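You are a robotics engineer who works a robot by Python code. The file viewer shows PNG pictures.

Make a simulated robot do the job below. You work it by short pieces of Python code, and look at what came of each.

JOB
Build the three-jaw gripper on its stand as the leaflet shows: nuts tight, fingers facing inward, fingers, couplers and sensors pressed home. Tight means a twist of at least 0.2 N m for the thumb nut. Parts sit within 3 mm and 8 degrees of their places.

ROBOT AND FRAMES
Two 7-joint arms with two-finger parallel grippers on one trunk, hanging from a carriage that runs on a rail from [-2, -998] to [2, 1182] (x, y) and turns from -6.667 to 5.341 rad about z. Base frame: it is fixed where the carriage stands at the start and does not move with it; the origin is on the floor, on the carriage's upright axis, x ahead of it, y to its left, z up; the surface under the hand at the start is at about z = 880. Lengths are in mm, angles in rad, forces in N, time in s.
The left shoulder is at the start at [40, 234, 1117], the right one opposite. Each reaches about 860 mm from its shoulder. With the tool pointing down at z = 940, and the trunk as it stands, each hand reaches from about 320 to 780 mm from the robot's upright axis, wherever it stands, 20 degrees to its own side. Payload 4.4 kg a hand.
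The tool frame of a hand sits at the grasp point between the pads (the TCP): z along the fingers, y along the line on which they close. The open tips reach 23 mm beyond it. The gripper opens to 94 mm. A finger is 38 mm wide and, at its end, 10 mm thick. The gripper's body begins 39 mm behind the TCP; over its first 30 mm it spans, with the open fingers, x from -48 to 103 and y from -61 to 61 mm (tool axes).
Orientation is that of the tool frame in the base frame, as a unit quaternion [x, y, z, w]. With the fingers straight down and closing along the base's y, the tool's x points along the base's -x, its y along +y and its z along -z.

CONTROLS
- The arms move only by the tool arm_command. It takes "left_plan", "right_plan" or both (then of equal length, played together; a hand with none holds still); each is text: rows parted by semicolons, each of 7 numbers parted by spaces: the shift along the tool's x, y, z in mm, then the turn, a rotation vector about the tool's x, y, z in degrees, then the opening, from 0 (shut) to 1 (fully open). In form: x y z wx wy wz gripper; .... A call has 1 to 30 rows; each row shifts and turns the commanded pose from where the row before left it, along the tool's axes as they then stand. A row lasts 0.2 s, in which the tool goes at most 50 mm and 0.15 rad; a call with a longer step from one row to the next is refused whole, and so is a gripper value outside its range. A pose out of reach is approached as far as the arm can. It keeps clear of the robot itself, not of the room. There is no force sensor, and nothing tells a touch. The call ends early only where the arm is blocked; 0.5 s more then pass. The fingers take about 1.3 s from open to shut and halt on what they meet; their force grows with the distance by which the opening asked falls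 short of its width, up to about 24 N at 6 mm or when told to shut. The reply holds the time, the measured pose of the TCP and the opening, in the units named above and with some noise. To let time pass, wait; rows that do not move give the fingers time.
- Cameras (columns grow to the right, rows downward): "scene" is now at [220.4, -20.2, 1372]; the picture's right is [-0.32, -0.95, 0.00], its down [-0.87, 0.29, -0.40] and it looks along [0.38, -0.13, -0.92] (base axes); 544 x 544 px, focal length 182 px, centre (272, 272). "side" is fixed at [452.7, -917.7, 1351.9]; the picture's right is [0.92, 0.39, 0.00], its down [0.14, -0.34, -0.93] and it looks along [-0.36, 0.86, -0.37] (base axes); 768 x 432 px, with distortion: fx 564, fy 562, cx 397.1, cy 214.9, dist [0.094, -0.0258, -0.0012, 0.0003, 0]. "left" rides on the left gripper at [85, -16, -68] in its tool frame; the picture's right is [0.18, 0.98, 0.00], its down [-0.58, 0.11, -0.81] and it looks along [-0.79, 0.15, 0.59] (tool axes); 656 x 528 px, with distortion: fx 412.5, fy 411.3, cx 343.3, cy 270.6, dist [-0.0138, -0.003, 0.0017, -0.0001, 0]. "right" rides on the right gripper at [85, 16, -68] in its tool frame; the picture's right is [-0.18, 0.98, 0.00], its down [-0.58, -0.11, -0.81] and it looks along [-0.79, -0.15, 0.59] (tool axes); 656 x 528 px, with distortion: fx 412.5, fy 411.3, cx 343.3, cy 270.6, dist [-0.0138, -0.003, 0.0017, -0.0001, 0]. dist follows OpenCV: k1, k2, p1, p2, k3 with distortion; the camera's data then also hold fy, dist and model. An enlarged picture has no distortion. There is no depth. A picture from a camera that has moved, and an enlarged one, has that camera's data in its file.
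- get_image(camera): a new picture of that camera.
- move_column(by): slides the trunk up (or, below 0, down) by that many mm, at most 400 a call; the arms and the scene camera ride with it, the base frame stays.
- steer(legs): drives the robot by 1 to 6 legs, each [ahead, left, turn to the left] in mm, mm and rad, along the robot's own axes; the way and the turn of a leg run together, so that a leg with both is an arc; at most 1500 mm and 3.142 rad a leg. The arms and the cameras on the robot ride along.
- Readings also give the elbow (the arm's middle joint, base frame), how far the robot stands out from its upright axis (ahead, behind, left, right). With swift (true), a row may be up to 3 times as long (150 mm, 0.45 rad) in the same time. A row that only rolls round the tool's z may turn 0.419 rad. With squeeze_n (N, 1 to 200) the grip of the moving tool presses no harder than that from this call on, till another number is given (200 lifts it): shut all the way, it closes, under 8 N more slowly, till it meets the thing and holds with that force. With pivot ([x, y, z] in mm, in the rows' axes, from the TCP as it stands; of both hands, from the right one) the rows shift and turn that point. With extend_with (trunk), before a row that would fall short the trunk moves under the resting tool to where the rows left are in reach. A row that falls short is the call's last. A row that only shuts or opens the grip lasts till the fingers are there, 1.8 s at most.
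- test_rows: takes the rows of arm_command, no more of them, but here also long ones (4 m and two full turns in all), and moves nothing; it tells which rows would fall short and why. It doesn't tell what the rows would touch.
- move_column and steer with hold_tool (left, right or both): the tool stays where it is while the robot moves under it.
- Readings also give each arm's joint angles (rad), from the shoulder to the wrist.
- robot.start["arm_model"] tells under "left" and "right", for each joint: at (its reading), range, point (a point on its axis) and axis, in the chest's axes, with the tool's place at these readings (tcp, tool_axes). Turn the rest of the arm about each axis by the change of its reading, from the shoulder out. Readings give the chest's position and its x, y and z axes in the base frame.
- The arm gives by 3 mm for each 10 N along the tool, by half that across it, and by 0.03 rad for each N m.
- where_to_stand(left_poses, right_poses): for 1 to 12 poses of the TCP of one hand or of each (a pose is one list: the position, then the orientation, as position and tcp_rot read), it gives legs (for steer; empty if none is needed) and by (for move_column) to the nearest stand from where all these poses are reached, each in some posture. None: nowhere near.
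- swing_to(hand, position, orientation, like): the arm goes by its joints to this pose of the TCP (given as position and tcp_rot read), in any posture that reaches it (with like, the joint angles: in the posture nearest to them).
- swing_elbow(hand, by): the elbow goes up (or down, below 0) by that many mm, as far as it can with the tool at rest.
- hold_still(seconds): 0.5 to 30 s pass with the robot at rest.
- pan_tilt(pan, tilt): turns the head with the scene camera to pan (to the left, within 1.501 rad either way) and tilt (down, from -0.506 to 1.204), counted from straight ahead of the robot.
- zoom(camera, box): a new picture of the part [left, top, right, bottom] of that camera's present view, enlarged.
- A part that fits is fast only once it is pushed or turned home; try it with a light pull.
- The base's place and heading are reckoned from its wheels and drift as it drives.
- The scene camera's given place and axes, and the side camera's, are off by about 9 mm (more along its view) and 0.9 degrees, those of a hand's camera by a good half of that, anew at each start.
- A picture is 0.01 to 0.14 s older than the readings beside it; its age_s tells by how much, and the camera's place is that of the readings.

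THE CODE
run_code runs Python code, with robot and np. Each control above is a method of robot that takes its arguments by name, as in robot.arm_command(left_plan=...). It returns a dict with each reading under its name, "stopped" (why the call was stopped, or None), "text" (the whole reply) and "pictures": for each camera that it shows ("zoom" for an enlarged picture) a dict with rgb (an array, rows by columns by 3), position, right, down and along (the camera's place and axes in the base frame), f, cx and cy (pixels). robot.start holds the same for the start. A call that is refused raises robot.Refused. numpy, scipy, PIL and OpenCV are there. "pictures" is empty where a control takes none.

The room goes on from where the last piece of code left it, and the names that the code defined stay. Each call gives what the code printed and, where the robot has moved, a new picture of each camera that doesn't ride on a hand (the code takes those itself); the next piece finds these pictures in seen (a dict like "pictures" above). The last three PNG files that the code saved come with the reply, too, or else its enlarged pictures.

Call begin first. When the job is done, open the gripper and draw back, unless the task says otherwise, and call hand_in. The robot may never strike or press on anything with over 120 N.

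Request:
begin()

```text
The code runs in /workdir/runs/start0.
time: 0.0
left_position: [447.7, 30.0, 1235.8]
left_tcp_rot: [0.0, 1.0, 0.0, 0.0]
left_finger_gap: 93.9
left_joint angles: [1.911, 0.286, -1.199, 1.585, 1.941, -2.011, 1.445]
left_elbow: [382.5, 311.0, 1251.2]
right_position: [465.7, -448.4, 1206.6]
right_tcp_rot: [0.0, 1.0, 0.0, 0.001]
right_finger_gap: 94.0
right_joint angles: [2.19, 1.131, -1.688, 1.578, 1.85, -2.011, 0.492]
right_elbow: [197.7, -559.1, 1223.0]
trunk travel left (down, up): [-254.0, 516.0]
robot x, y, heading: [1.2, 3.3, -0.005]
stands out: [519.0, 94.0, 387.0, 629.0]
chest position: [0.9, 0.2, 1116.4]
chest axes: [[1.0, 0.0, 0.0], [0.0, 1.0, 0.0], [0.0, 0.0, 1.0]]
head pan, tilt: [-0.323, 1.164]
at 0 s; pictures: scene, side
```

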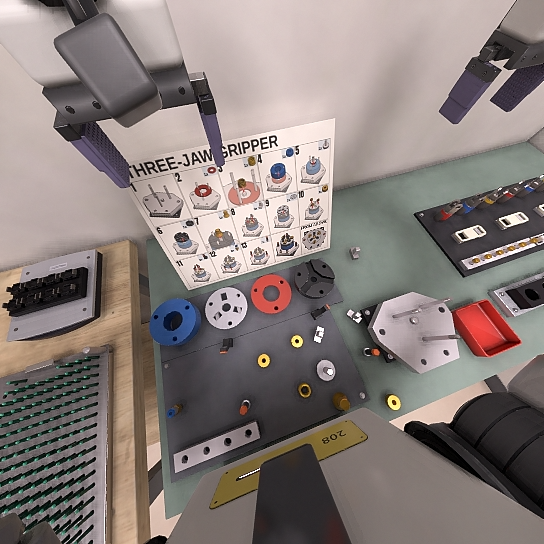

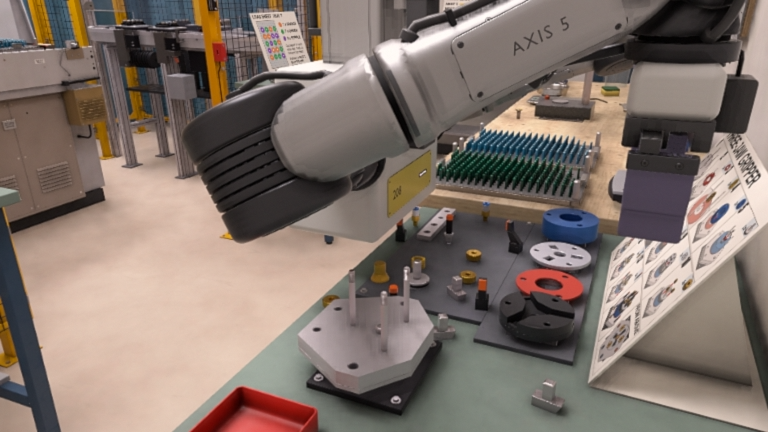

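```python
from PIL import Image
print(robot.start.keys())
print(robot.start['arm_model'])
def save(p,name):
    Image.fromarray(p['rgb'] if isinstance(p,dict) else p).save(name)
r=robot.zoom(camera='scene',box=[120,110,345,300]); save(r['pictures']['zoom'],'a.png'); print(r['text'])
print({k:v for k,v in r['pictures']['zoom'].items() if k!='rgb'}, r['pictures']['zoom']['rgb'].shape)
r=robot.zoom(camera='scene',box=[140,240,380,480]); save(r['pictures']['zoom'],'b.png')
r=robot.zoom(camera='scene',box=[300,230,500,430]); save(r['pictures']['zoom'],'c.png')
```

```text
dict_keys(['stopped', 'text', 'time', 'left_position', 'left_tcp_rot', 'left_finger_gap', 'left_joint angles', 'left_elbow', 'right_position', 'right_tcp_rot', 'right_finger_gap', 'right_joint angles', 'right_elbow', 'trunk travel left (down, up)', 'robot x, y, heading', 'stands out', 'chest position', 'chest axes', 'head pan, tilt', 'pictures', 'arm_model'])
{'left': {'at': [1.91166, 0.28588, -1.19956, 1.58493, 1.94028, -2.0101, 1.44513], 'range': [[-1.15192, 2.96706], [-0.40143, 2.56563], [-2.56563, 2.56563], [0.03491, 2.51327], [-2.86234, 2.86234], [-2.00713, 2.00713], [-3.00197, 3.00197]], 'point': [[40.0, 161.4, 0.0], [40.0, 234.3, 0.0], [141.6, 266.0, 36.0], [382.6, 312.0, 133.6], [422.8, 226.9, 188.1], [447.9, 28.1, 282.2], [447.9, 28.1, 227.2]], 'axis': [[0.0, -1.0, 0.0], [-0.3342, 0.0, 0.9425], [-0.9042, -0.282, -0.3207], [0.4079, -0.3481, -0.8441], [-0.1136, 0.8979, -0.4252], [-0.9921, -0.1254, 0.0002], [0.0002, -0.0001, 1.0]], 'slides': [False, False, False, False, False, False, False], 'tcp': [447.9, 28.1, 120.2], 'tool_axes': [[-1.0, -0.0001, 0.0002], [-0.0001, 1.0, 0.0001], [-0.0002, 0.0001, -1.0]]}, 'right': {'at': [2.19039, 1.13115, -1.68808, 1.57708, 1.84953, -2.0101, 0.49201], 'range': [[-1.15192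, 2.96706], [-0.40143, 2.56563], [-2.56563, 2.56563], [0.03491, 2.51327], [-2.86234, 2.86234], [-2.00713, 2.00713], [-3.00197, 3.00197]], 'point': [[40.0, -161.4, 0.0], [40.0, -234.4, 0.0], [78.9, -336.0, 27.8], [194.8, -560.0, 105.9], [288.8, -543.6, 158.0], [465.3, -448.8, 252.1], [465.3, -448.8, 197.1]], 'axis': [[0.0, -1.0, 0.0], [0.5807, 0.0, -0.8142], [0.3466, -0.9049, 0.2472], [-0.4905, 0.0498, 0.87], [0.7974, 0.4285, 0.425], [0.473, -0.8811, 0.0008], [0.0001, -0.0008, -1.0]], 'slides': [False, False, False, False, False, False, False], 'tcp': [465.3, -448.9, 90.1], 'tool_axes': [[-1.0, -0.0007, -0.0001], [-0.0007, 1.0, -0.0008], [0.0001, -0.0008, -1.0]]}}
2.42 times; it has an f, cx and cy of its own
{'position': array([ 220.4,  -20.2, 1372. ]), 'right': array([-0.3168, -0.9485,  0.    ]), 'down': array([-0.8709,  0.2909, -0.3962]), 'along': array([ 0.3757, -0.1255, -0.9182]), 'f': 440.8, 'cx': 367.5, 'cy': 434.0, 'age_s': 0.108} (544, 544, 3)
at 0 s; pictures: a.png, b.png, c.png
```

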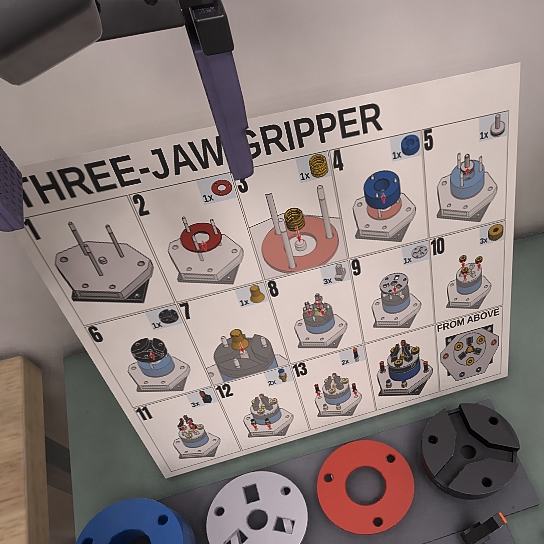

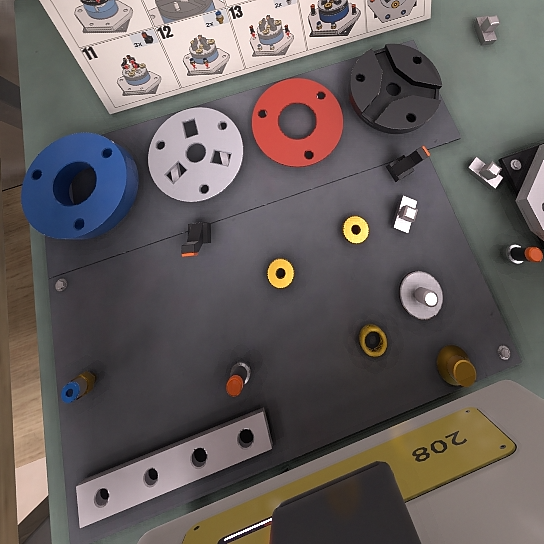

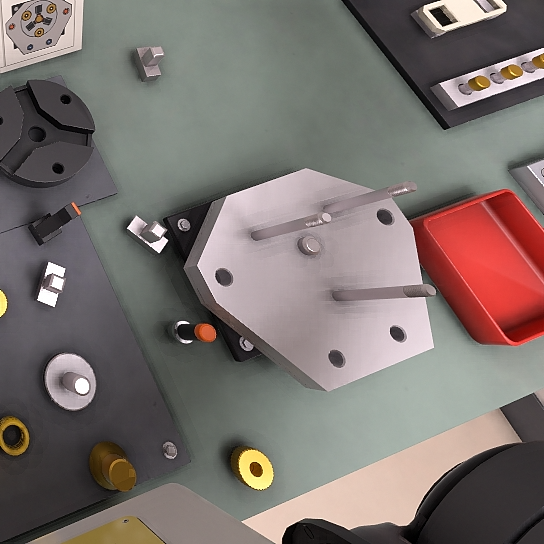

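```python
def Z(cam,box): return robot.zoom(camera=cam,box=box)['pictures']['zoom']
ims=[Z('scene',b)['rgb'] for b in ([130,165,225,260],[210,150,305,245],[250,145,340,235],[160,205,250,295],[225,190,315,280],[255,180,345,270])]
save(np.hstack(ims[:3]),'a.png'); save(np.hstack(ims[3:]),'b.png')
l=robot.get_image(camera='left')['pictures']['left']; r=robot.get_image(camera='right')['pictures']['right']
save(np.hstack([l['rgb'],r['rgb']]),'c.png')
print({k:v for k,v in l.items() if k!='rgb'})
```

```text
{'position': array([ 363.3,   11.6, 1306.3]), 'right': array([-1.840e-01,  9.829e-01, -2.000e-04]), 'down': array([0.5817, 0.109 , 0.806 ]), 'along': array([ 0.7923,  0.1481, -0.5918]), 'f': 412.5, 'cx': 343.3, 'cy': 270.6, 'fy': 411.3, 'dist': array([-0.0138, -0.003 ,  0.0017, -0.0001,  0.    ]), 'model': 'radial', 'age_s': 0.12}
at 0 s; pictures: a.png, b.png, c.png
```

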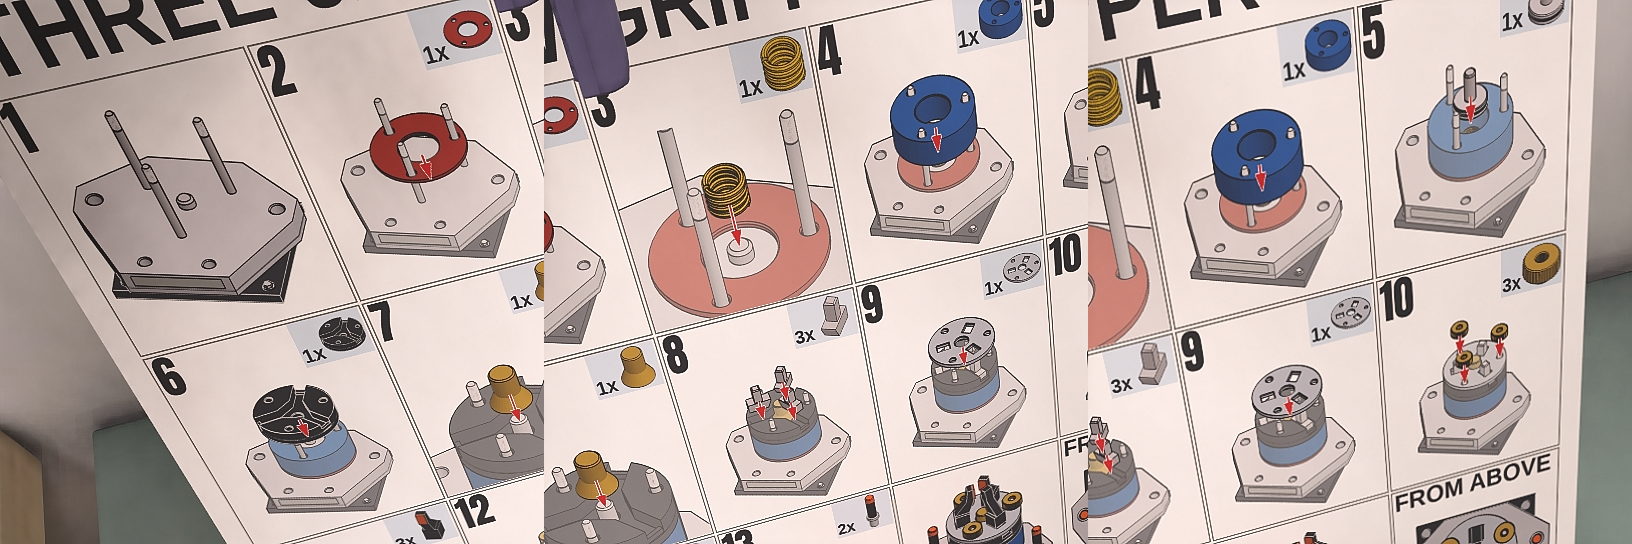

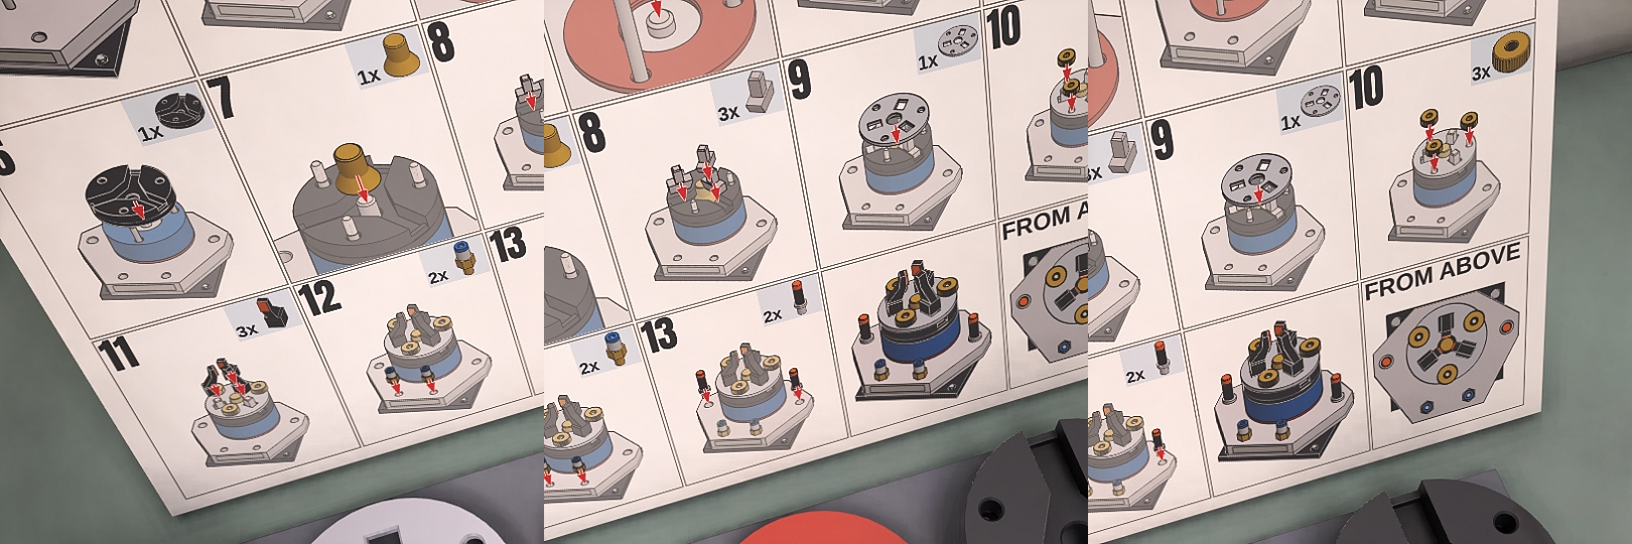

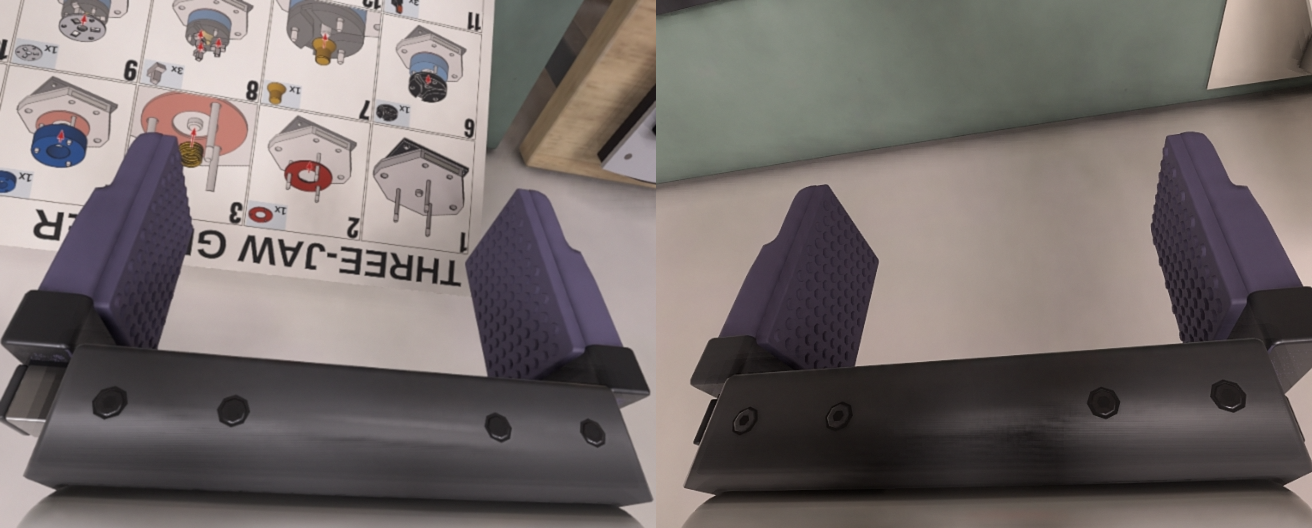

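```python
import time
import cv2
def rot180(a): return np.ascontiguousarray(a[::-1,::-1])
ims=[Z('scene',b)['rgb'] for b in ([272,225,302,262],[298,218,334,256],[215,240,250,280],[243,232,278,270],[183,250,220,290],[225,205,262,242])]
print([i.shape for i in ims])
ims=[cv2.resize(i,(540,540),interpolation=cv2.INTER_CUBIC) for i in ims]
save(np.vstack([np.hstack(ims[:3]),np.hstack(ims[3:])]),'a.png')
ims=[Z('side',b)['rgb'] for b in ([290,190,470,320],[440,190,620,330],[290,260,470,420],[440,290,620,430])]
print([i.shape for i in ims])
ims=[cv2.resize(i,(768,560),interpolation=cv2.INTER_CUBIC) for i in ims]
save(np.vstack([np.hstack(ims[:2]),np.hstack(ims[2:])]),'b.png')
```

```text
[(544, 544, 3), (544, 544, 3), (544, 544, 3), (544, 544, 3), (544, 544, 3), (544, 544, 3)]
[(435, 768, 3), (435, 768, 3), (435, 768, 3), (435, 768, 3)]
at 0 s; pictures: a.png, b.png
```

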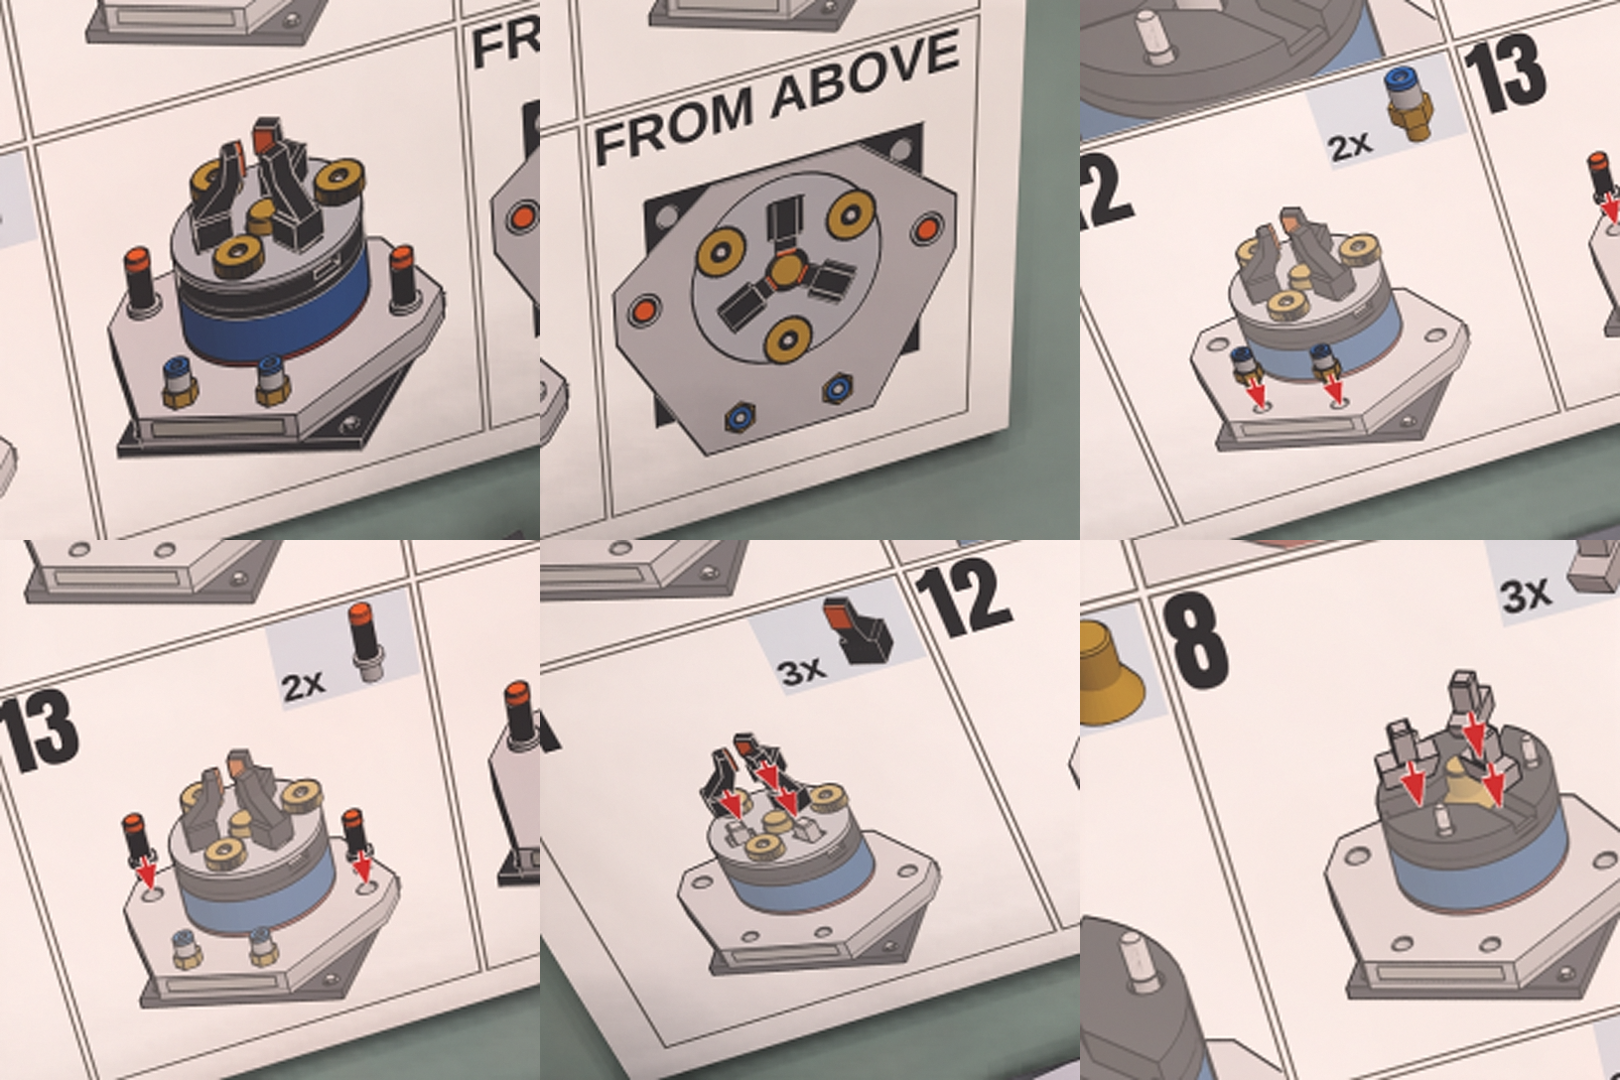

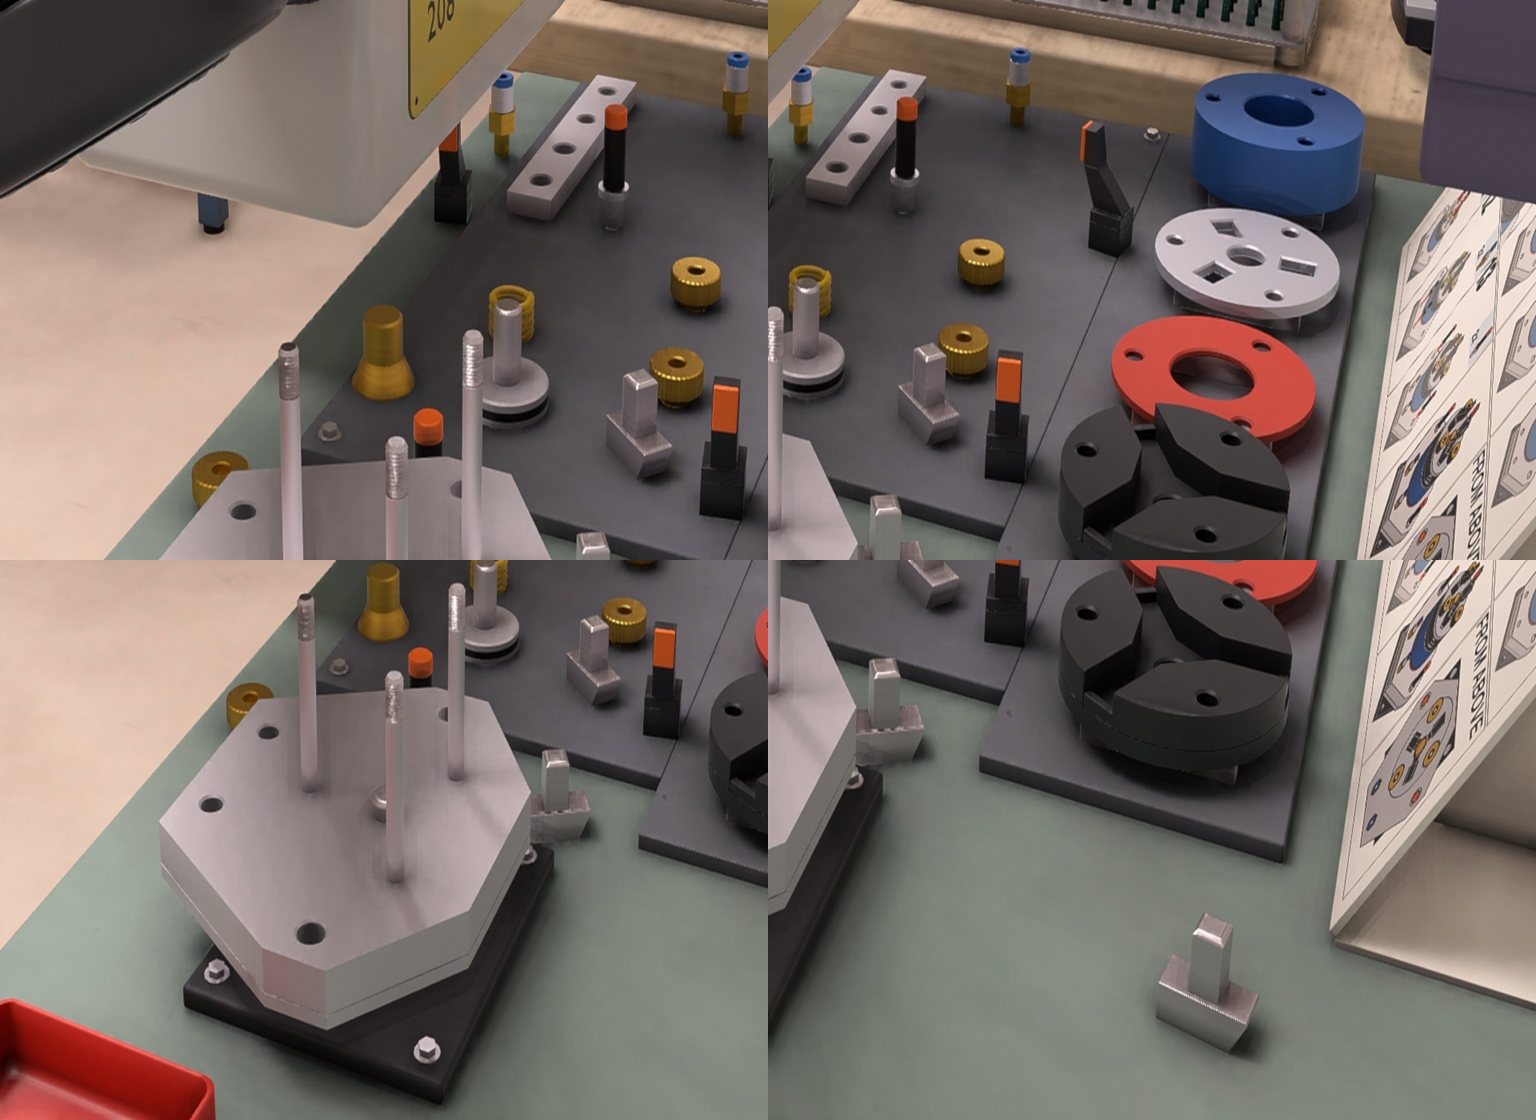

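```python
lib = r'''
import numpy as np, cv2, time, json
from PIL import Image, ImageDraw
from scipy.spatial.transform import Rotation as Rot, Slerp
from scipy.optimize import least_squares
np.set_printoptions(precision=2,suppress=True,linewidth=170)
A=lambda *a: np.array(a[0] if len(a)==1 else a,float)
def save(p,name):
    Image.fromarray(p['rgb'] if isinstance(p,dict) else p).save(name)
def Z(cam,box): return robot.zoom(camera=cam,box=[int(round(b)) for b in box])['pictures']['zoom']
def K_of(p): return np.array([[p['f'],0,p['cx']],[0,p.get('fy',p['f']),p['cy']],[0,0,1.]])
def Rc(p): return np.stack([p['right'],p['down'],p['along']],1)
def ray(p,uv):
    uv=np.array(uv,float).reshape(-1,1,2)
    d=p.get('dist')
    n=cv2.undistortPoints(uv,K_of(p),np.array(d,float) if d is not None else None).reshape(-1,2)
    v=np.c_[n,np.ones(len(n))]@Rc(p).T
    return v/np.linalg.norm(v,axis=1)[:,None]
def onz(p,uv,z):
    v=ray(p,uv); o=np.array(p['position'],float)
    P=o+v*((z-o[2])/v[:,2])[:,None]
    return P[0] if len(P)==1 else P
def proj(p,P):
    P=np.array(P,float); one=P.ndim==1; P=P.reshape(-1,3)
    c=(P-p['position'])@Rc(p)
    d=p.get('dist')
    uv=cv2.projectPoints(c,np.zeros(3),np.zeros(3),K_of(p),np.array(d,float) if d is not None else None)[0].reshape(-1,2)
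    return uv[0] if one else uv
def tri(obs):
    M=np.zeros((3,3));b=np.zeros(3)
    for p,uv in obs:
        v=ray(p,uv)[0]; Q=np.eye(3)-np.outer(v,v); M+=Q; b+=Q@p['position']
    X=np.linalg.solve(M,b)
    return X,[np.linalg.norm(np.cross(X-p['position'],ray(p,uv)[0])) for p,uv in obs]
'''
open('/workdir/lib1.py','w').write(lib); exec(lib)
sc=robot.start['pictures']['scene']; sd=robot.start['pictures']['side']
for n,uv,z in [('blue',(173,321),925),('cover',(226,308),900),('red',(271,293),900),('black',(314,278),915),('stand',(414,320),925),('nut1',(264,361),895),('nut2',(297,341),895),('nut3',(394,402),890),('piston',(326,370),895),('spring',(305,390),900),('cone',(341,401),895),('jaw1',(319,334),890),('jaw2',(354,316),885),('jaw3',(355,253),885),('fing1',(227,344),890),('fing2',(316,314),890),('sens1',(246,404),886),('sens2',(366,352),880),('coup1',(179,408),886),('leaflet bl',(194,291),880),('leaflet br',(330,247),880)]:
    print(n,onz(sc,uv,z))
```

```text
blue [357.22 183.86 925.  ]
cover [354.76  60.93 900.  ]
red [356.11 -62.7  900.  ]
black [ 354.89 -184.33  915.  ]
stand [ 176.52 -364.56  925.  ]
nut1 [205.13   4.75 895.  ]
nut2 [221.57 -85.16 895.  ]
nut3 [  36.81 -242.11  890.  ]
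piston [ 141.83 -125.65  895.  ]
spring [121.81 -63.96 900.  ]
cone [  76.94 -131.1   895.  ]
jaw1 [ 219.41 -144.3   890.  ]
jaw2 [ 231.45 -251.7   885.  ]
jaw3 [ 399.35 -346.57  885.  ]
fing1 [269.71  80.05 890.  ]
fing2 [ 267.47 -157.43  890.  ]
sens1 [135.82  68.69 886.  ]
sens2 [ 143.89 -239.57  880.  ]
coup1 [175.4  210.19 886.  ]
leaflet bl [436.01 139.09 880.  ]
leaflet br [ 444.99 -286.27  880.  ]
at 0 s; pictures: none, as the robot has not moved
```

```python
lib2 = r'''
AM=robot.start['arm_model']
def fk(h,q,full=False):
    m=AM[h]; R=np.eye(3); t=np.zeros(3); pts=[];axs=[]
    for i in range(7):
        a=np.array(m['axis'][i]); a=a/np.linalg.norm(a); p=np.array(m['point'][i])
        pts.append(R@p+t); axs.append(R@a)
        Ri=cv2.Rodrigues(a*(q[i]-m['at'][i]))[0]
        t=R@(p-Ri@p)+t; R=R@Ri
    P=R@np.array(m['tcp'])+t; Rt=R@np.array(m['tool_axes']).T
    return (P,Rt,np.array(pts),np.array(axs)) if full else (P,Rt)
def ik(h,P,R,q0,it=80,mid=0.02):
    m=AM[h]; lo,hi=np.array(m['range']).T; q=np.clip(np.array(q0,float),lo,hi)
    for k in range(it):
        p,r,pts,axs=fk(h,q,True)
        e=np.r_[(P-p)/300,cv2.Rodrigues(R@r.T)[0].ravel()]
        J=np.vstack([np.cross(axs,p-pts).T/300,axs.T])
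        Ji=J.T@np.linalg.inv(J@J.T+1e-3*np.eye(6))
        u=(q-(lo+hi)/2)/((hi-lo)/2)
        dq=Ji@e-(np.eye(7)-Ji@J)@(u**5)*(mid*10 if k<it-10 else 0)
        dq*=min(1,0.3/max(1e-9,np.abs(dq).max()))
        q=np.clip(q+dq,lo,hi)
    p,r=fk(h,q)
    return q,np.linalg.norm(P-p),np.linalg.norm(cv2.Rodrigues(R@r.T)[0]),np.minimum(q-lo,hi-q)
R0=np.diag([-1.,1,-1])
def Rz(d): return Rot.from_euler('z',d,degrees=True).as_matrix()
def Rx(d): return Rot.from_euler('x',d,degrees=True).as_matrix()
def Ry(d): return Rot.from_euler('y',d,degrees=True).as_matrix()
def Rd(yaw,tilt=0): return Rz(yaw)@R0@Ry(tilt)
def quat(R): return [float(x) for x in Rot.from_matrix(R).as_quat()]
'''
open('/workdir/lib2.py','w').write(lib2); exec(lib2)
for n,a,b in [('red',(271,293),(549.5,283)),('cover',(226,308),(560,254)),('blue',(173,321),(570,217)),('nut1',(264,361),(473,252)),('nut2',(297,341),(468,274)),('jaw3top',(356.5,250),(549,383))]:
    print(n,tri([(sc,a),(sd,b)]))
print(onz(sc,[(251,295),(291.5,291)],905))
print(onz(sd,[(516.5,282),(583,287)],905))
```

```text
red (array([357.76, -61.79, 903.82]), [np.float64(2.7203992407011333), np.float64(2.720399240701119)])
cover (array([357.08,  61.38, 902.  ]), [np.float64(2.8541615376645426), np.float64(2.854161537664522)])
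blue (array([357.28, 181.96, 930.68]), [np.float64(1.7700357695916165), np.float64(1.7700357695916573)])
nut1 (array([209.03,   5.19, 903.78]), [np.float64(3.72609935520786), np.float64(3.726099355207784)])
nut2 (array([225.24, -83.01, 903.92]), [np.float64(3.802780930635097), np.float64(3.8027809306350786)])
jaw3top (array([ 398.45, -335.11,  915.  ]), [np.float64(2.6340991495226236), np.float64(2.6340991495224872)])
[[ 366.22  -10.33  905.  ]
 [ 342.59 -115.91  905.  ]]
[[310.55 -80.13 905.  ]
 [411.43 -54.38 905.  ]]
at 0 s; pictures: none, as the robot has not moved
```

```python
r=robot.move_column(by=380); print(r['text'])
r=robot.pan_tilt(pan=-0.3,tilt=1.204); print(r['text'])
```

```text
time: 5.5
left_position: [447.7, 28.8, 1617.1]
left_tcp_rot: [0.0, 1.0, 0.0, 0.0]
left_finger_gap: 93.9
left_joint angles: [1.916, 0.286, -1.201, 1.581, 1.943, -2.011, 1.443]
left_elbow: [380.3, 311.6, 1627.6]
right_position: [465.0, -448.1, 1586.5]
right_tcp_rot: [0.0, 1.0, 0.0, 0.001]
right_finger_gap: 94.0
right_joint angles: [2.194, 1.129, -1.689, 1.573, 1.85, -2.012, 0.49]
right_elbow: [195.9, -561.0, 1602.3]
trunk travel left (down, up): [-634.0, 136.0]
robot x, y, heading: [1.2, 3.3, -0.005]
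stands out: [519.0, 94.0, 387.0, 628.0]
chest position: [-0.0, 1.1, 1495.9]
chest axes: [[1.0, 0.0, -0.0001], [0.0, 1.0, 0.0], [0.0001, 0.0, 1.0]]
head pan, tilt: [-0.323, 1.164]
time: 6.5
left_position: [447.7, 28.6, 1617.2]
left_tcp_rot: [0.0, 1.0, 0.0, 0.0]
left_finger_gap: 93.9
left_joint angles: [1.916, 0.286, -1.201, 1.581, 1.943, -2.011, 1.443]
left_elbow: [380.3, 311.6, 1627.6]
right_position: [465.1, -448.1, 1586.3]
right_tcp_rot: [0.0, 1.0, 0.0, 0.001]
right_finger_gap: 94.0
right_joint angles: [2.192, 1.129, -1.689, 1.574, 1.85, -2.012, 0.492]
right_elbow: [195.9, -561.0, 1602.3]
trunk travel left (down, up): [-634.0, 136.0]
robot x, y, heading: [1.2, 3.3, -0.005]
stands out: [519.0, 94.0, 387.0, 629.0]
chest position: [0.1, 1.1, 1496.0]
chest axes: [[1.0, 0.0, 0.0], [0.0, 1.0, 0.0], [0.0, 0.0, 1.0]]
head pan, tilt: [-0.3, 1.201]
at 6 s; pictures: scene, side
```

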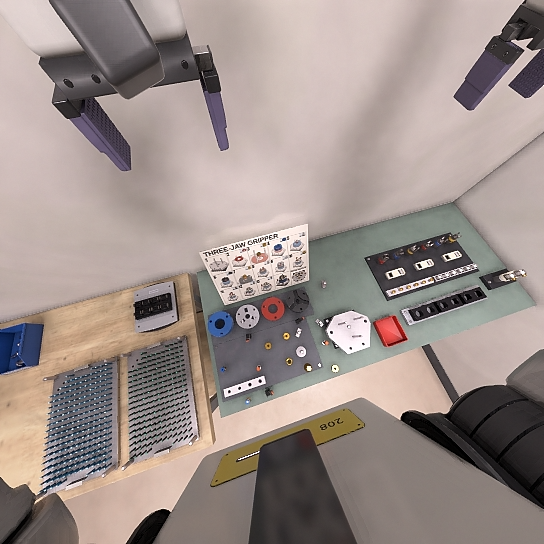

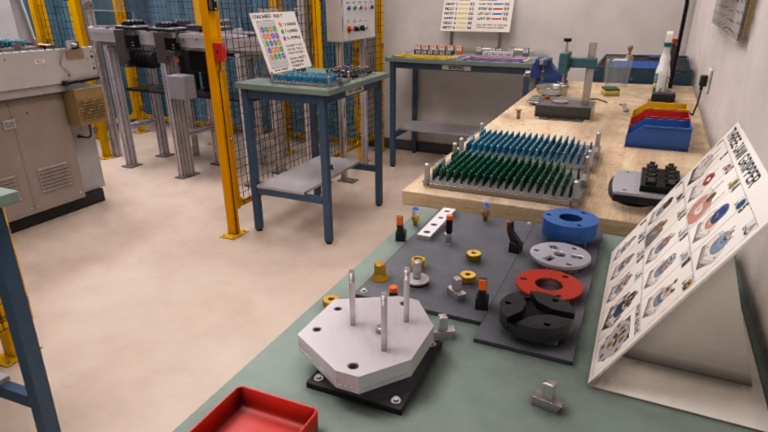

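```python
p=Z('scene',[200,265,390,420]); save(p,'a.png')
print(onz(seen['scene'],[(249,401),(270,392),(336,368),(347,333),(220,417),(376,365)],880))
tg={'stand':(176,-365,1000),'standlo':(176,-365,950),'blue':(357,184,920),'black':(355,-184,905),'coup2':(20,170,900),'fing3':(20,70,900),'nut3':(37,-242,895),'jaw3':(399,-340,900),'cone':(77,-131,900)}
import itertools
def best(h,P,R,cy,cz,hd=0,n=4):
    Pc=Rz(-hd)@(A(P)-A(0,cy,cz)); Rc_=Rz(-hd)@R; rng=np.random.default_rng(0); b=None
    for k in range(n):
        q0=np.array(AM[h]['at']) if k==0 else np.array([rng.uniform(0,1.5),rng.uniform(0,1.2),rng.uniform(-1,1),1.3,rng.uniform(-1,1),rng.uniform(-1,1),0])
        q,e,er,mg=ik(h,Pc,Rc_,q0)
        s=mg[:6].min() if e<2 and er<0.02 else -1
        if b is None or s>b[0]: b=(s,q)
    return b
for h,cy,cz in [('left',-300,1500),('left',-300,1420),('left',-200,1500),('right',100,1500),('right',200,1450)]:
    print(h,cy,cz)
    for n,P in tg.items():
        s,q=best(h,P,Rd(0),cy,cz); print('  ',n,round(s,2),q)
```

```text
[[  36.3   134.73  880.  ]
 [  40.94   45.33  880.  ]
 [  41.52 -247.49  880.  ]
 [ 156.23 -353.68  880.  ]
 [  18.78  256.14  880.  ]
 [   1.63 -415.19  880.  ]]
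left -300 1500
   stand 0.44 [ 0.84  0.04 -2.05  1.86 -2.42  1.4  -1.07]
   standlo 0.46 [ 0.35  0.15 -1.59  1.71  0.35 -1.55  1.58]
   blue 1.14 [ 0.45  1.06 -1.26  1.38  1.13 -0.81  0.41]
   black 0.79 [ 0.53  0.48 -1.42  1.53  0.64 -1.22  1.16]
   coup2 0.76 [-0.21  1.29 -1.37  1.75 -0.04 -0.46  1.55]
   fing3 0.61 [-0.2   1.16 -1.37  1.9  -0.03 -0.74  1.52]
   nut3 0.68 [-0.44  0.34 -1.02  1.84 -0.21 -1.33  1.09]
   jaw3 0.46 [ 0.62  0.06 -1.45  1.11  0.67 -1.22  1.16]
   cone 0.56 [-0.52  0.53 -0.76  1.96 -0.03 -1.24  0.9 ]
left -300 1420
   stand 0.4 [ 1.03 -0.   -2.04  2.05 -2.27  1.47 -0.92]
   standlo 0.43 [ 0.91  0.03 -2.05  1.94 -2.37  1.44 -1.01]
   blue 0.88 [ 0.52  1.23 -1.27  1.63  1.14 -0.91  0.5 ]
   black 0.67 [ 0.68  0.57 -1.51  1.79  0.74 -1.34  1.3 ]
   coup2 0.5 [-0.18  1.49 -1.44  2.01 -0.1  -0.52  1.65]
   fing3 0.34 [-0.2   1.33 -1.41  2.17 -0.06 -0.84  1.57]
   nut3 0.41 [-0.5   0.37 -1.02  2.1  -0.25 -1.54  1.05]
   jaw3 0.55 [ 0.77  0.15 -1.55  1.4   0.8  -1.36  1.33]
   cone 0.28 [-0.54  0.61 -0.79  2.23 -0.02 -1.44  0.96]
left -200 1500
   stand 0.29 [ 0.47 -0.11 -1.66  1.57  0.48 -1.63  1.71]
   standlo 0.28 [ 0.33 -0.12 -1.57  1.42  0.33 -1.54  1.55]
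   blue 0.97 [ 0.46  0.97 -1.3   1.55  0.91 -0.92  0.71]
   black 0.65 [ 0.56  0.25 -1.46  1.39  0.61 -1.27  1.24]
   coup2 0.61 [-0.2   1.16 -1.37  1.9  -0.03 -0.74  1.52]
   fing3 0.54 [-0.2   0.97 -1.38  1.97 -0.04 -1.    1.49]
   nut3 0.56 [-0.11  0.19 -1.44  1.65 -0.09 -1.45  1.45]
   jaw3 0.14 [ 0.64 -0.26 -1.44  0.71  0.66 -1.15  1.11]
   cone 0.65 [-0.42  0.33 -0.93  1.86 -0.15 -1.36  0.99]
right 100 1500
   stand 0.51 [ 0.22  1.47 -1.39  2.01  0.68 -0.66  0.98]
   standlo 0.66 [ 0.18  1.35 -1.39  1.86  0.65 -0.62  0.97]
   blue 0.41 [ 0.61  0.01 -1.51  1.2   0.63 -1.3   1.3 ]
   black 0.93 [ 0.5   0.81 -1.37  1.58  0.77 -1.02  0.93]
   coup2 0.52 [-0.15  0.12 -1.44  1.6  -0.13 -1.46  1.46]
   fing3 0.65 [-0.44  0.29 -1.08  1.81 -0.26 -1.35  1.14]
   nut3 0.6 [-0.14  1.1  -1.4   1.91  0.02 -0.81  1.48]
   jaw3 1.16 [ 0.54  0.92 -1.32  1.26  1.11 -0.84  0.44]
   cone 0.54 [-0.06  0.88 -1.38  1.98  0.09 -1.1   1.41]
right 200 1450
   stand 0.61 [ 0.32  1.67 -1.46  1.9   1.11 -0.48  0.52]
   standlo 0.74 [ 0.23  1.55 -1.41  1.77  1.06 -0.45  0.55]
   blue 0.64 [ 0.7   0.31 -1.56  1.6   0.73 -1.36  1.38]
   black 0.85 [ 0.53  1.05 -1.36  1.67  0.93 -0.96  0.77]
   coup2 0.52 [-0.48  0.31 -1.08  1.98 -0.28 -1.49  1.11]
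   fing3 0.4 [-0.19  0.68 -1.41  2.11 -0.09 -1.41  1.46]
   nut3 0.56 [-0.1   1.37 -1.47  1.96  0.01 -0.58  1.55]
   jaw3 1.16 [ 0.57  1.08 -1.28  1.22  1.32 -0.85  0.17]
   cone 0.4 [-0.05  1.19 -1.39  2.11  0.14 -0.93  1.42]
at 6 s; pictures: a.png
```

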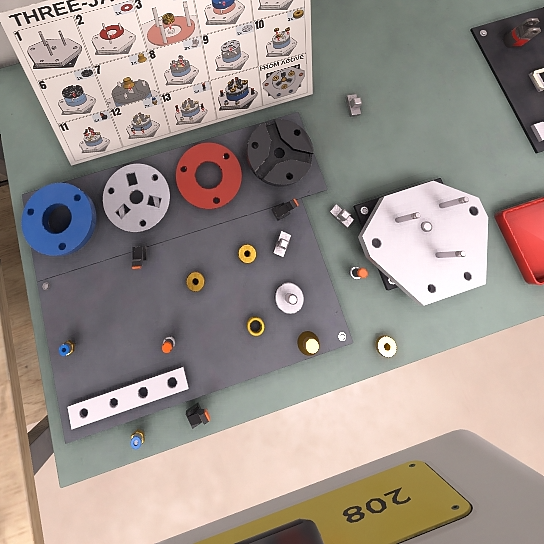

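```python
r=robot.steer(legs=[[0,-280,0]]); print(r['text'])
ch=A(r['chest position'])
s,q=best('left',(200,0,1180),Rd(0),ch[1],ch[2]); print(s,q)
q,e,er,mg=ik('left',A(200,0,1180)-ch,Rd(0),[0.5,1.1,-1.3,1.6,0.8,-0.9,0.8]); print(q,e,er,mg)
print(robot.where_to_stand(left_poses=[[200,0,1150,0,1,0,0],[176,-365,950,0,1,0,0],[357,184,920,0,1,0,0]]))
```

```text
time: 8.6
left_position: [447.0, -248.0, 1616.8]
left_tcp_rot: [-0.002, 1.0, 0.0, 0.0]
left_finger_gap: 93.9
left_joint angles: [1.916, 0.286, -1.201, 1.581, 1.943, -2.011, 1.443]
left_elbow: [382.3, 36.9, 1630.8]
right_position: [468.5, -725.1, 1586.5]
right_tcp_rot: [-0.003, 1.0, 0.0, 0.0]
right_finger_gap: 94.0
right_joint angles: [2.192, 1.129, -1.689, 1.574, 1.85, -2.012, 0.492]
right_elbow: [199.1, -837.7, 1603.7]
trunk travel left (down, up): [-632.0, 138.0]
robot x, y, heading: [0.5, -280.4, 0.008]
stands out: [519.0, 94.0, 387.0, 629.0]
chest position: [-2.1, -278.7, 1494.4]
chest axes: [[1.0, 0.0054, 0.0], [-0.0054, 1.0, -0.0001], [0.0, 0.0001, 1.0]]
head pan, tilt: [-0.3, 1.201]
-1 [ 0.65  1.35 -1.4   2.51  0.83 -1.44  1.38]
[ 0.55  1.34 -1.28  2.51  0.83 -1.46  1.36] 64.04797562409189 0.1728389020154627 [1.7  1.23 1.28 0.   2.03 0.54 1.65]
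{'stopped': None, 'text': 'legs: [[0.0, 0.0, 0.262]]\nby: 0.0', 'legs': [[0.0, 0.0, 0.262]], 'by': 0.0, 'pictures': {}}
at 9 s; pictures: scene, side
```

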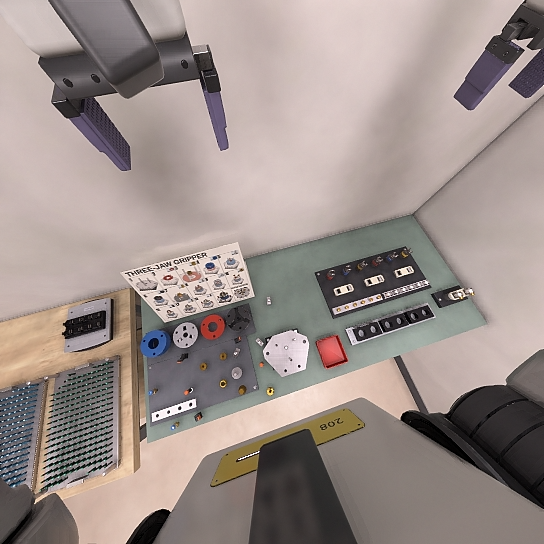

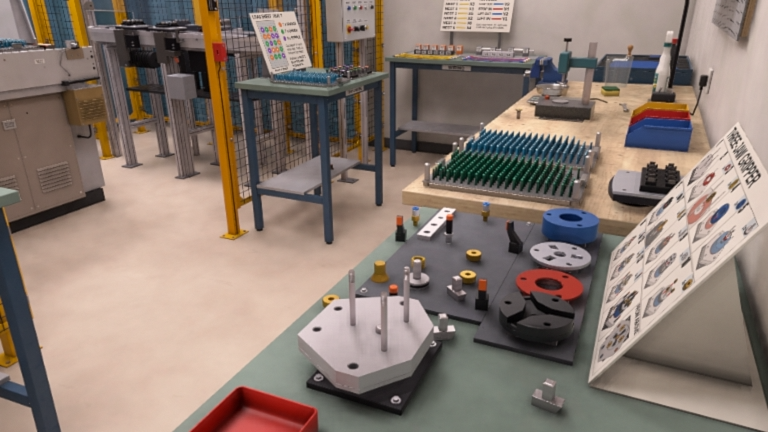

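```python
lib3 = r'''
ST={}
def upd(r):
    ST.update({k:v for k,v in r.items() if k not in('pictures','text')}); return r
def pose(h): return A(ST[h+'_position']),Rot.from_quat(ST[h+'_tcp_rot']).as_matrix()
def yawtilt(R):
    M=R@R0.T; return np.degrees(np.arctan2(M[1,0]-M[0,1],M[0,0]+M[1,1])),R[:,2]
def show(h):
    P,R=pose(h); y,z=yawtilt(R)
    print(h,P,'yaw %.1f'%y,'z',np.round(z,3).tolist(),'gap',ST[h+'_finger_gap'],'q',A(ST[h+'_joint angles']),'stop',ST.get('stopped'))
def chest(): return A(ST['chest position']),A(ST['chest axes']).T
def ikw(h,P,R,q0=None):
    c,C=chest()
    return ik(h,C.T@(A(P)-c),C.T@R,ST[h+'_joint angles'] if q0 is None else q0)
def swing(h,P,R,like=None):
    kw={} if like is None else {'like':[float(x) for x in like]}
    r=upd(robot.swing_to(hand=h,position=[float(x) for x in P],orientation=quat(R),**kw)); CMD.pop(h,None); show(h); return r
CMD={}
'''
open('/workdir/lib3.py','w').write(lib3); exec(lib3)
upd(robot.move_column(by=45))
q,e,er,mg=ikw('left',(300,50,1180),Rd(0),[0.5,1.1,-1.3,1.6,0.8,-0.9,0.8]); print(q,e,er,mg)
r=swing('left',(300,50,1180),Rd(0),q); print(r['text'])
g=robot.get_image(camera='left'); print(g['text']); save(rot180(g['pictures']['left']['rgb']),'a.png')
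```

```text
[ 0.64  1.29 -1.24  2.32  0.99 -1.32  1.05] 1.6077746776921858e-13 0.0 [1.79 1.27 1.32 0.2  1.87 0.68 1.95]
left [ 298.9   48.8 1179.2] yaw 0.2 z [0.002, 0.0, -1.0] gap 93.9 q [ 0.61  1.29 -1.22  2.31  0.98 -1.32  1.06] stop None
time: 13.2
left_position: [298.9, 48.8, 1179.2]
left_tcp_rot: [-0.002, 1.0, 0.0, 0.001]
left_finger_gap: 93.9
left_joint angles: [0.613, 1.286, -1.223, 2.314, 0.983, -1.325, 1.056]
left_elbow: [121.0, 306.5, 1438.4]
right_position: [467.3, -725.6, 1631.7]
right_tcp_rot: [-0.003, 1.0, 0.0, 0.0]
right_finger_gap: 94.0
right_joint angles: [2.192, 1.131, -1.688, 1.576, 1.85, -2.011, 0.492]
right_elbow: [197.2, -839.6, 1648.5]
trunk travel left (down, up): [-677.0, 93.0]
robot x, y, heading: [-1.8, -279.5, 0.009]
stands out: [519.0, 94.0, 659.0, 629.0]
chest position: [0.3, -278.8, 1540.2]
chest axes: [[1.0, 0.0053, 0.0], [-0.0053, 1.0, 0.0], [0.0, 0.0, 1.0]]
head pan, tilt: [-0.3, 1.201]
taken
at 13 s; pictures: scene, side, a.png
```

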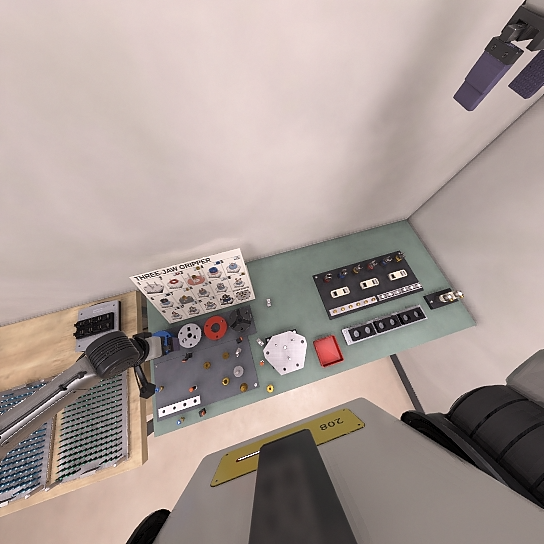

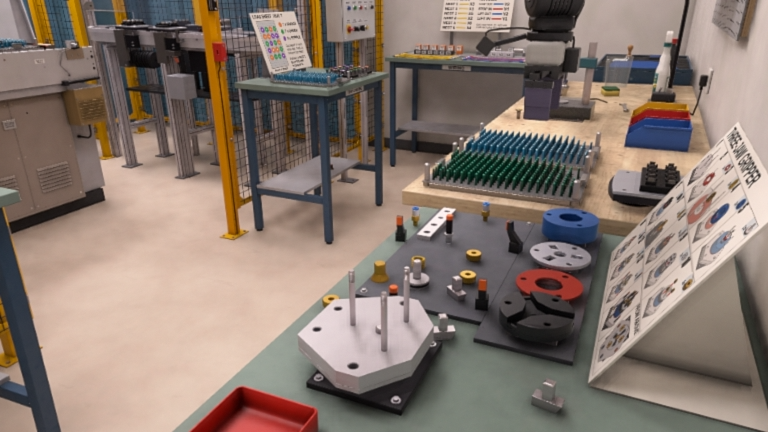

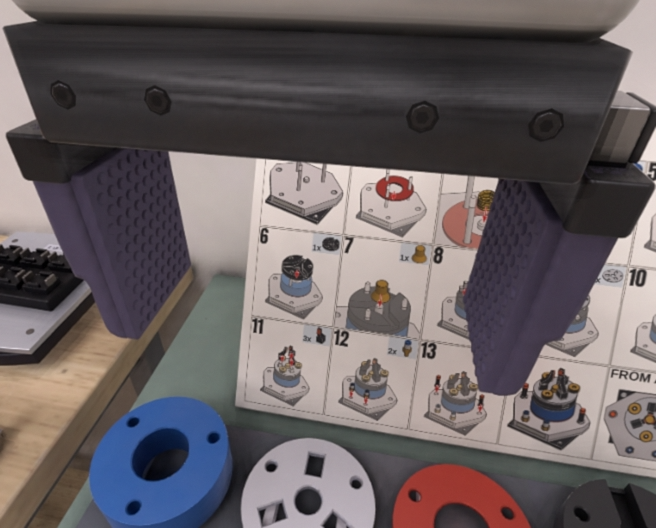

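```python
L=[];C=[]
for i in range(6):
    r=upd(robot.hold_still(seconds=0.5)); p=robot.get_image(camera='left')['pictures']['left']
    print(r['left_position'],r['left_tcp_rot'],r['chest position'],p['position'],p['along'].round(4).tolist(),p['right'].round(4).tolist())
for i in range(4):
    r=upd(robot.arm_command(left_plan='0 0 0 0 0 0 1')); print(r['left_position'],r['left_tcp_rot'],list(r['pictures']))
print(r['text'])
```

```text
[299.1, 48.7, 1179.1] [-0.002, 1.0, 0.0, 0.0] [0.3, -278.8, 1540.2] [ 213.2   32.4 1248.7] [0.7926, 0.1539, -0.5901] [-0.1903, 0.9818, 0.0006]
[299.1, 48.7, 1179.1] [0.002, 1.0, -0.001, -0.001] [0.3, -278.8, 1540.2] [ 214.1   32.1 1248.1] [0.7928, 0.1476, -0.5914] [-0.1825, 0.9832, 0.0006]
[299.2, 48.7, 1179.1] [0.002, 1.0, -0.001, -0.001] [0.3, -278.8, 1540.2] [ 214.1   32.1 1248.1] [0.7928, 0.1476, -0.5913] [-0.1825, 0.9832, 0.0006]
[299.1, 48.8, 1179.1] [0.002, 1.0, -0.001, -0.001] [0.3, -278.8, 1540.2] [ 214.1   32.1 1248.1] [0.7928, 0.1476, -0.5914] [-0.1825, 0.9832, 0.0006]
[299.1, 48.8, 1179.1] [0.002, 1.0, -0.001, -0.001] [0.3, -278.8, 1540.2] [ 214.1   32.1 1248.1] [0.7928, 0.1476, -0.5914] [-0.1825, 0.9832, 0.0007]
[299.1, 48.8, 1179.1] [0.002, 1.0, -0.001, -0.001] [0.3, -278.8, 1540.2] [ 214.1   32.1 1248.1] [0.7928, 0.1476, -0.5914] [-0.1825, 0.9832, 0.0006]
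[299.1, 48.7, 1179.1] [0.002, 1.0, -0.001, -0.001] []
[299.1, 48.7, 1179.1] [0.002, 1.0, -0.001, -0.001] []
[299.1, 48.7, 1179.1] [0.002, 1.0, -0.001, -0.001] []
[299.1, 48.7, 1179.1] [0.002, 1.0, -0.001, -0.001] []
time: 17.4
left_position: [299.1, 48.7, 1179.1]
left_tcp_rot: [0.002, 1.0, -0.001, -0.001]
left_finger_gap: 93.9
left_joint angles: [0.614, 1.285, -1.223, 2.314, 0.984, -1.325, 1.047]
left_elbow: [121.0, 306.5, 1438.4]
right_position: [467.3, -725.6, 1631.9]
right_tcp_rot: [-0.003, 1.0, 0.0, 0.0]
right_finger_gap: 94.0
right_joint angles: [2.192, 1.131, -1.688, 1.576, 1.85, -2.011, 0.492]
right_elbow: [197.2, -839.6, 1648.5]
left joints allow a turn about the tool's z of: [4.014, -1.92]
trunk travel left (down, up): [-677.0, 93.0]
robot x, y, heading: [-1.8, -279.5, 0.009]
stands out: [519.0, 94.0, 658.0, 629.0]
chest position: [0.3, -278.8, 1540.2]
chest axes: [[1.0, 0.0054, 0.0], [-0.0054, 1.0, 0.0], [0.0, 0.0, 1.0]]
head pan, tilt: [-0.3, 1.201]
at 17 s; pictures: scene, side
```

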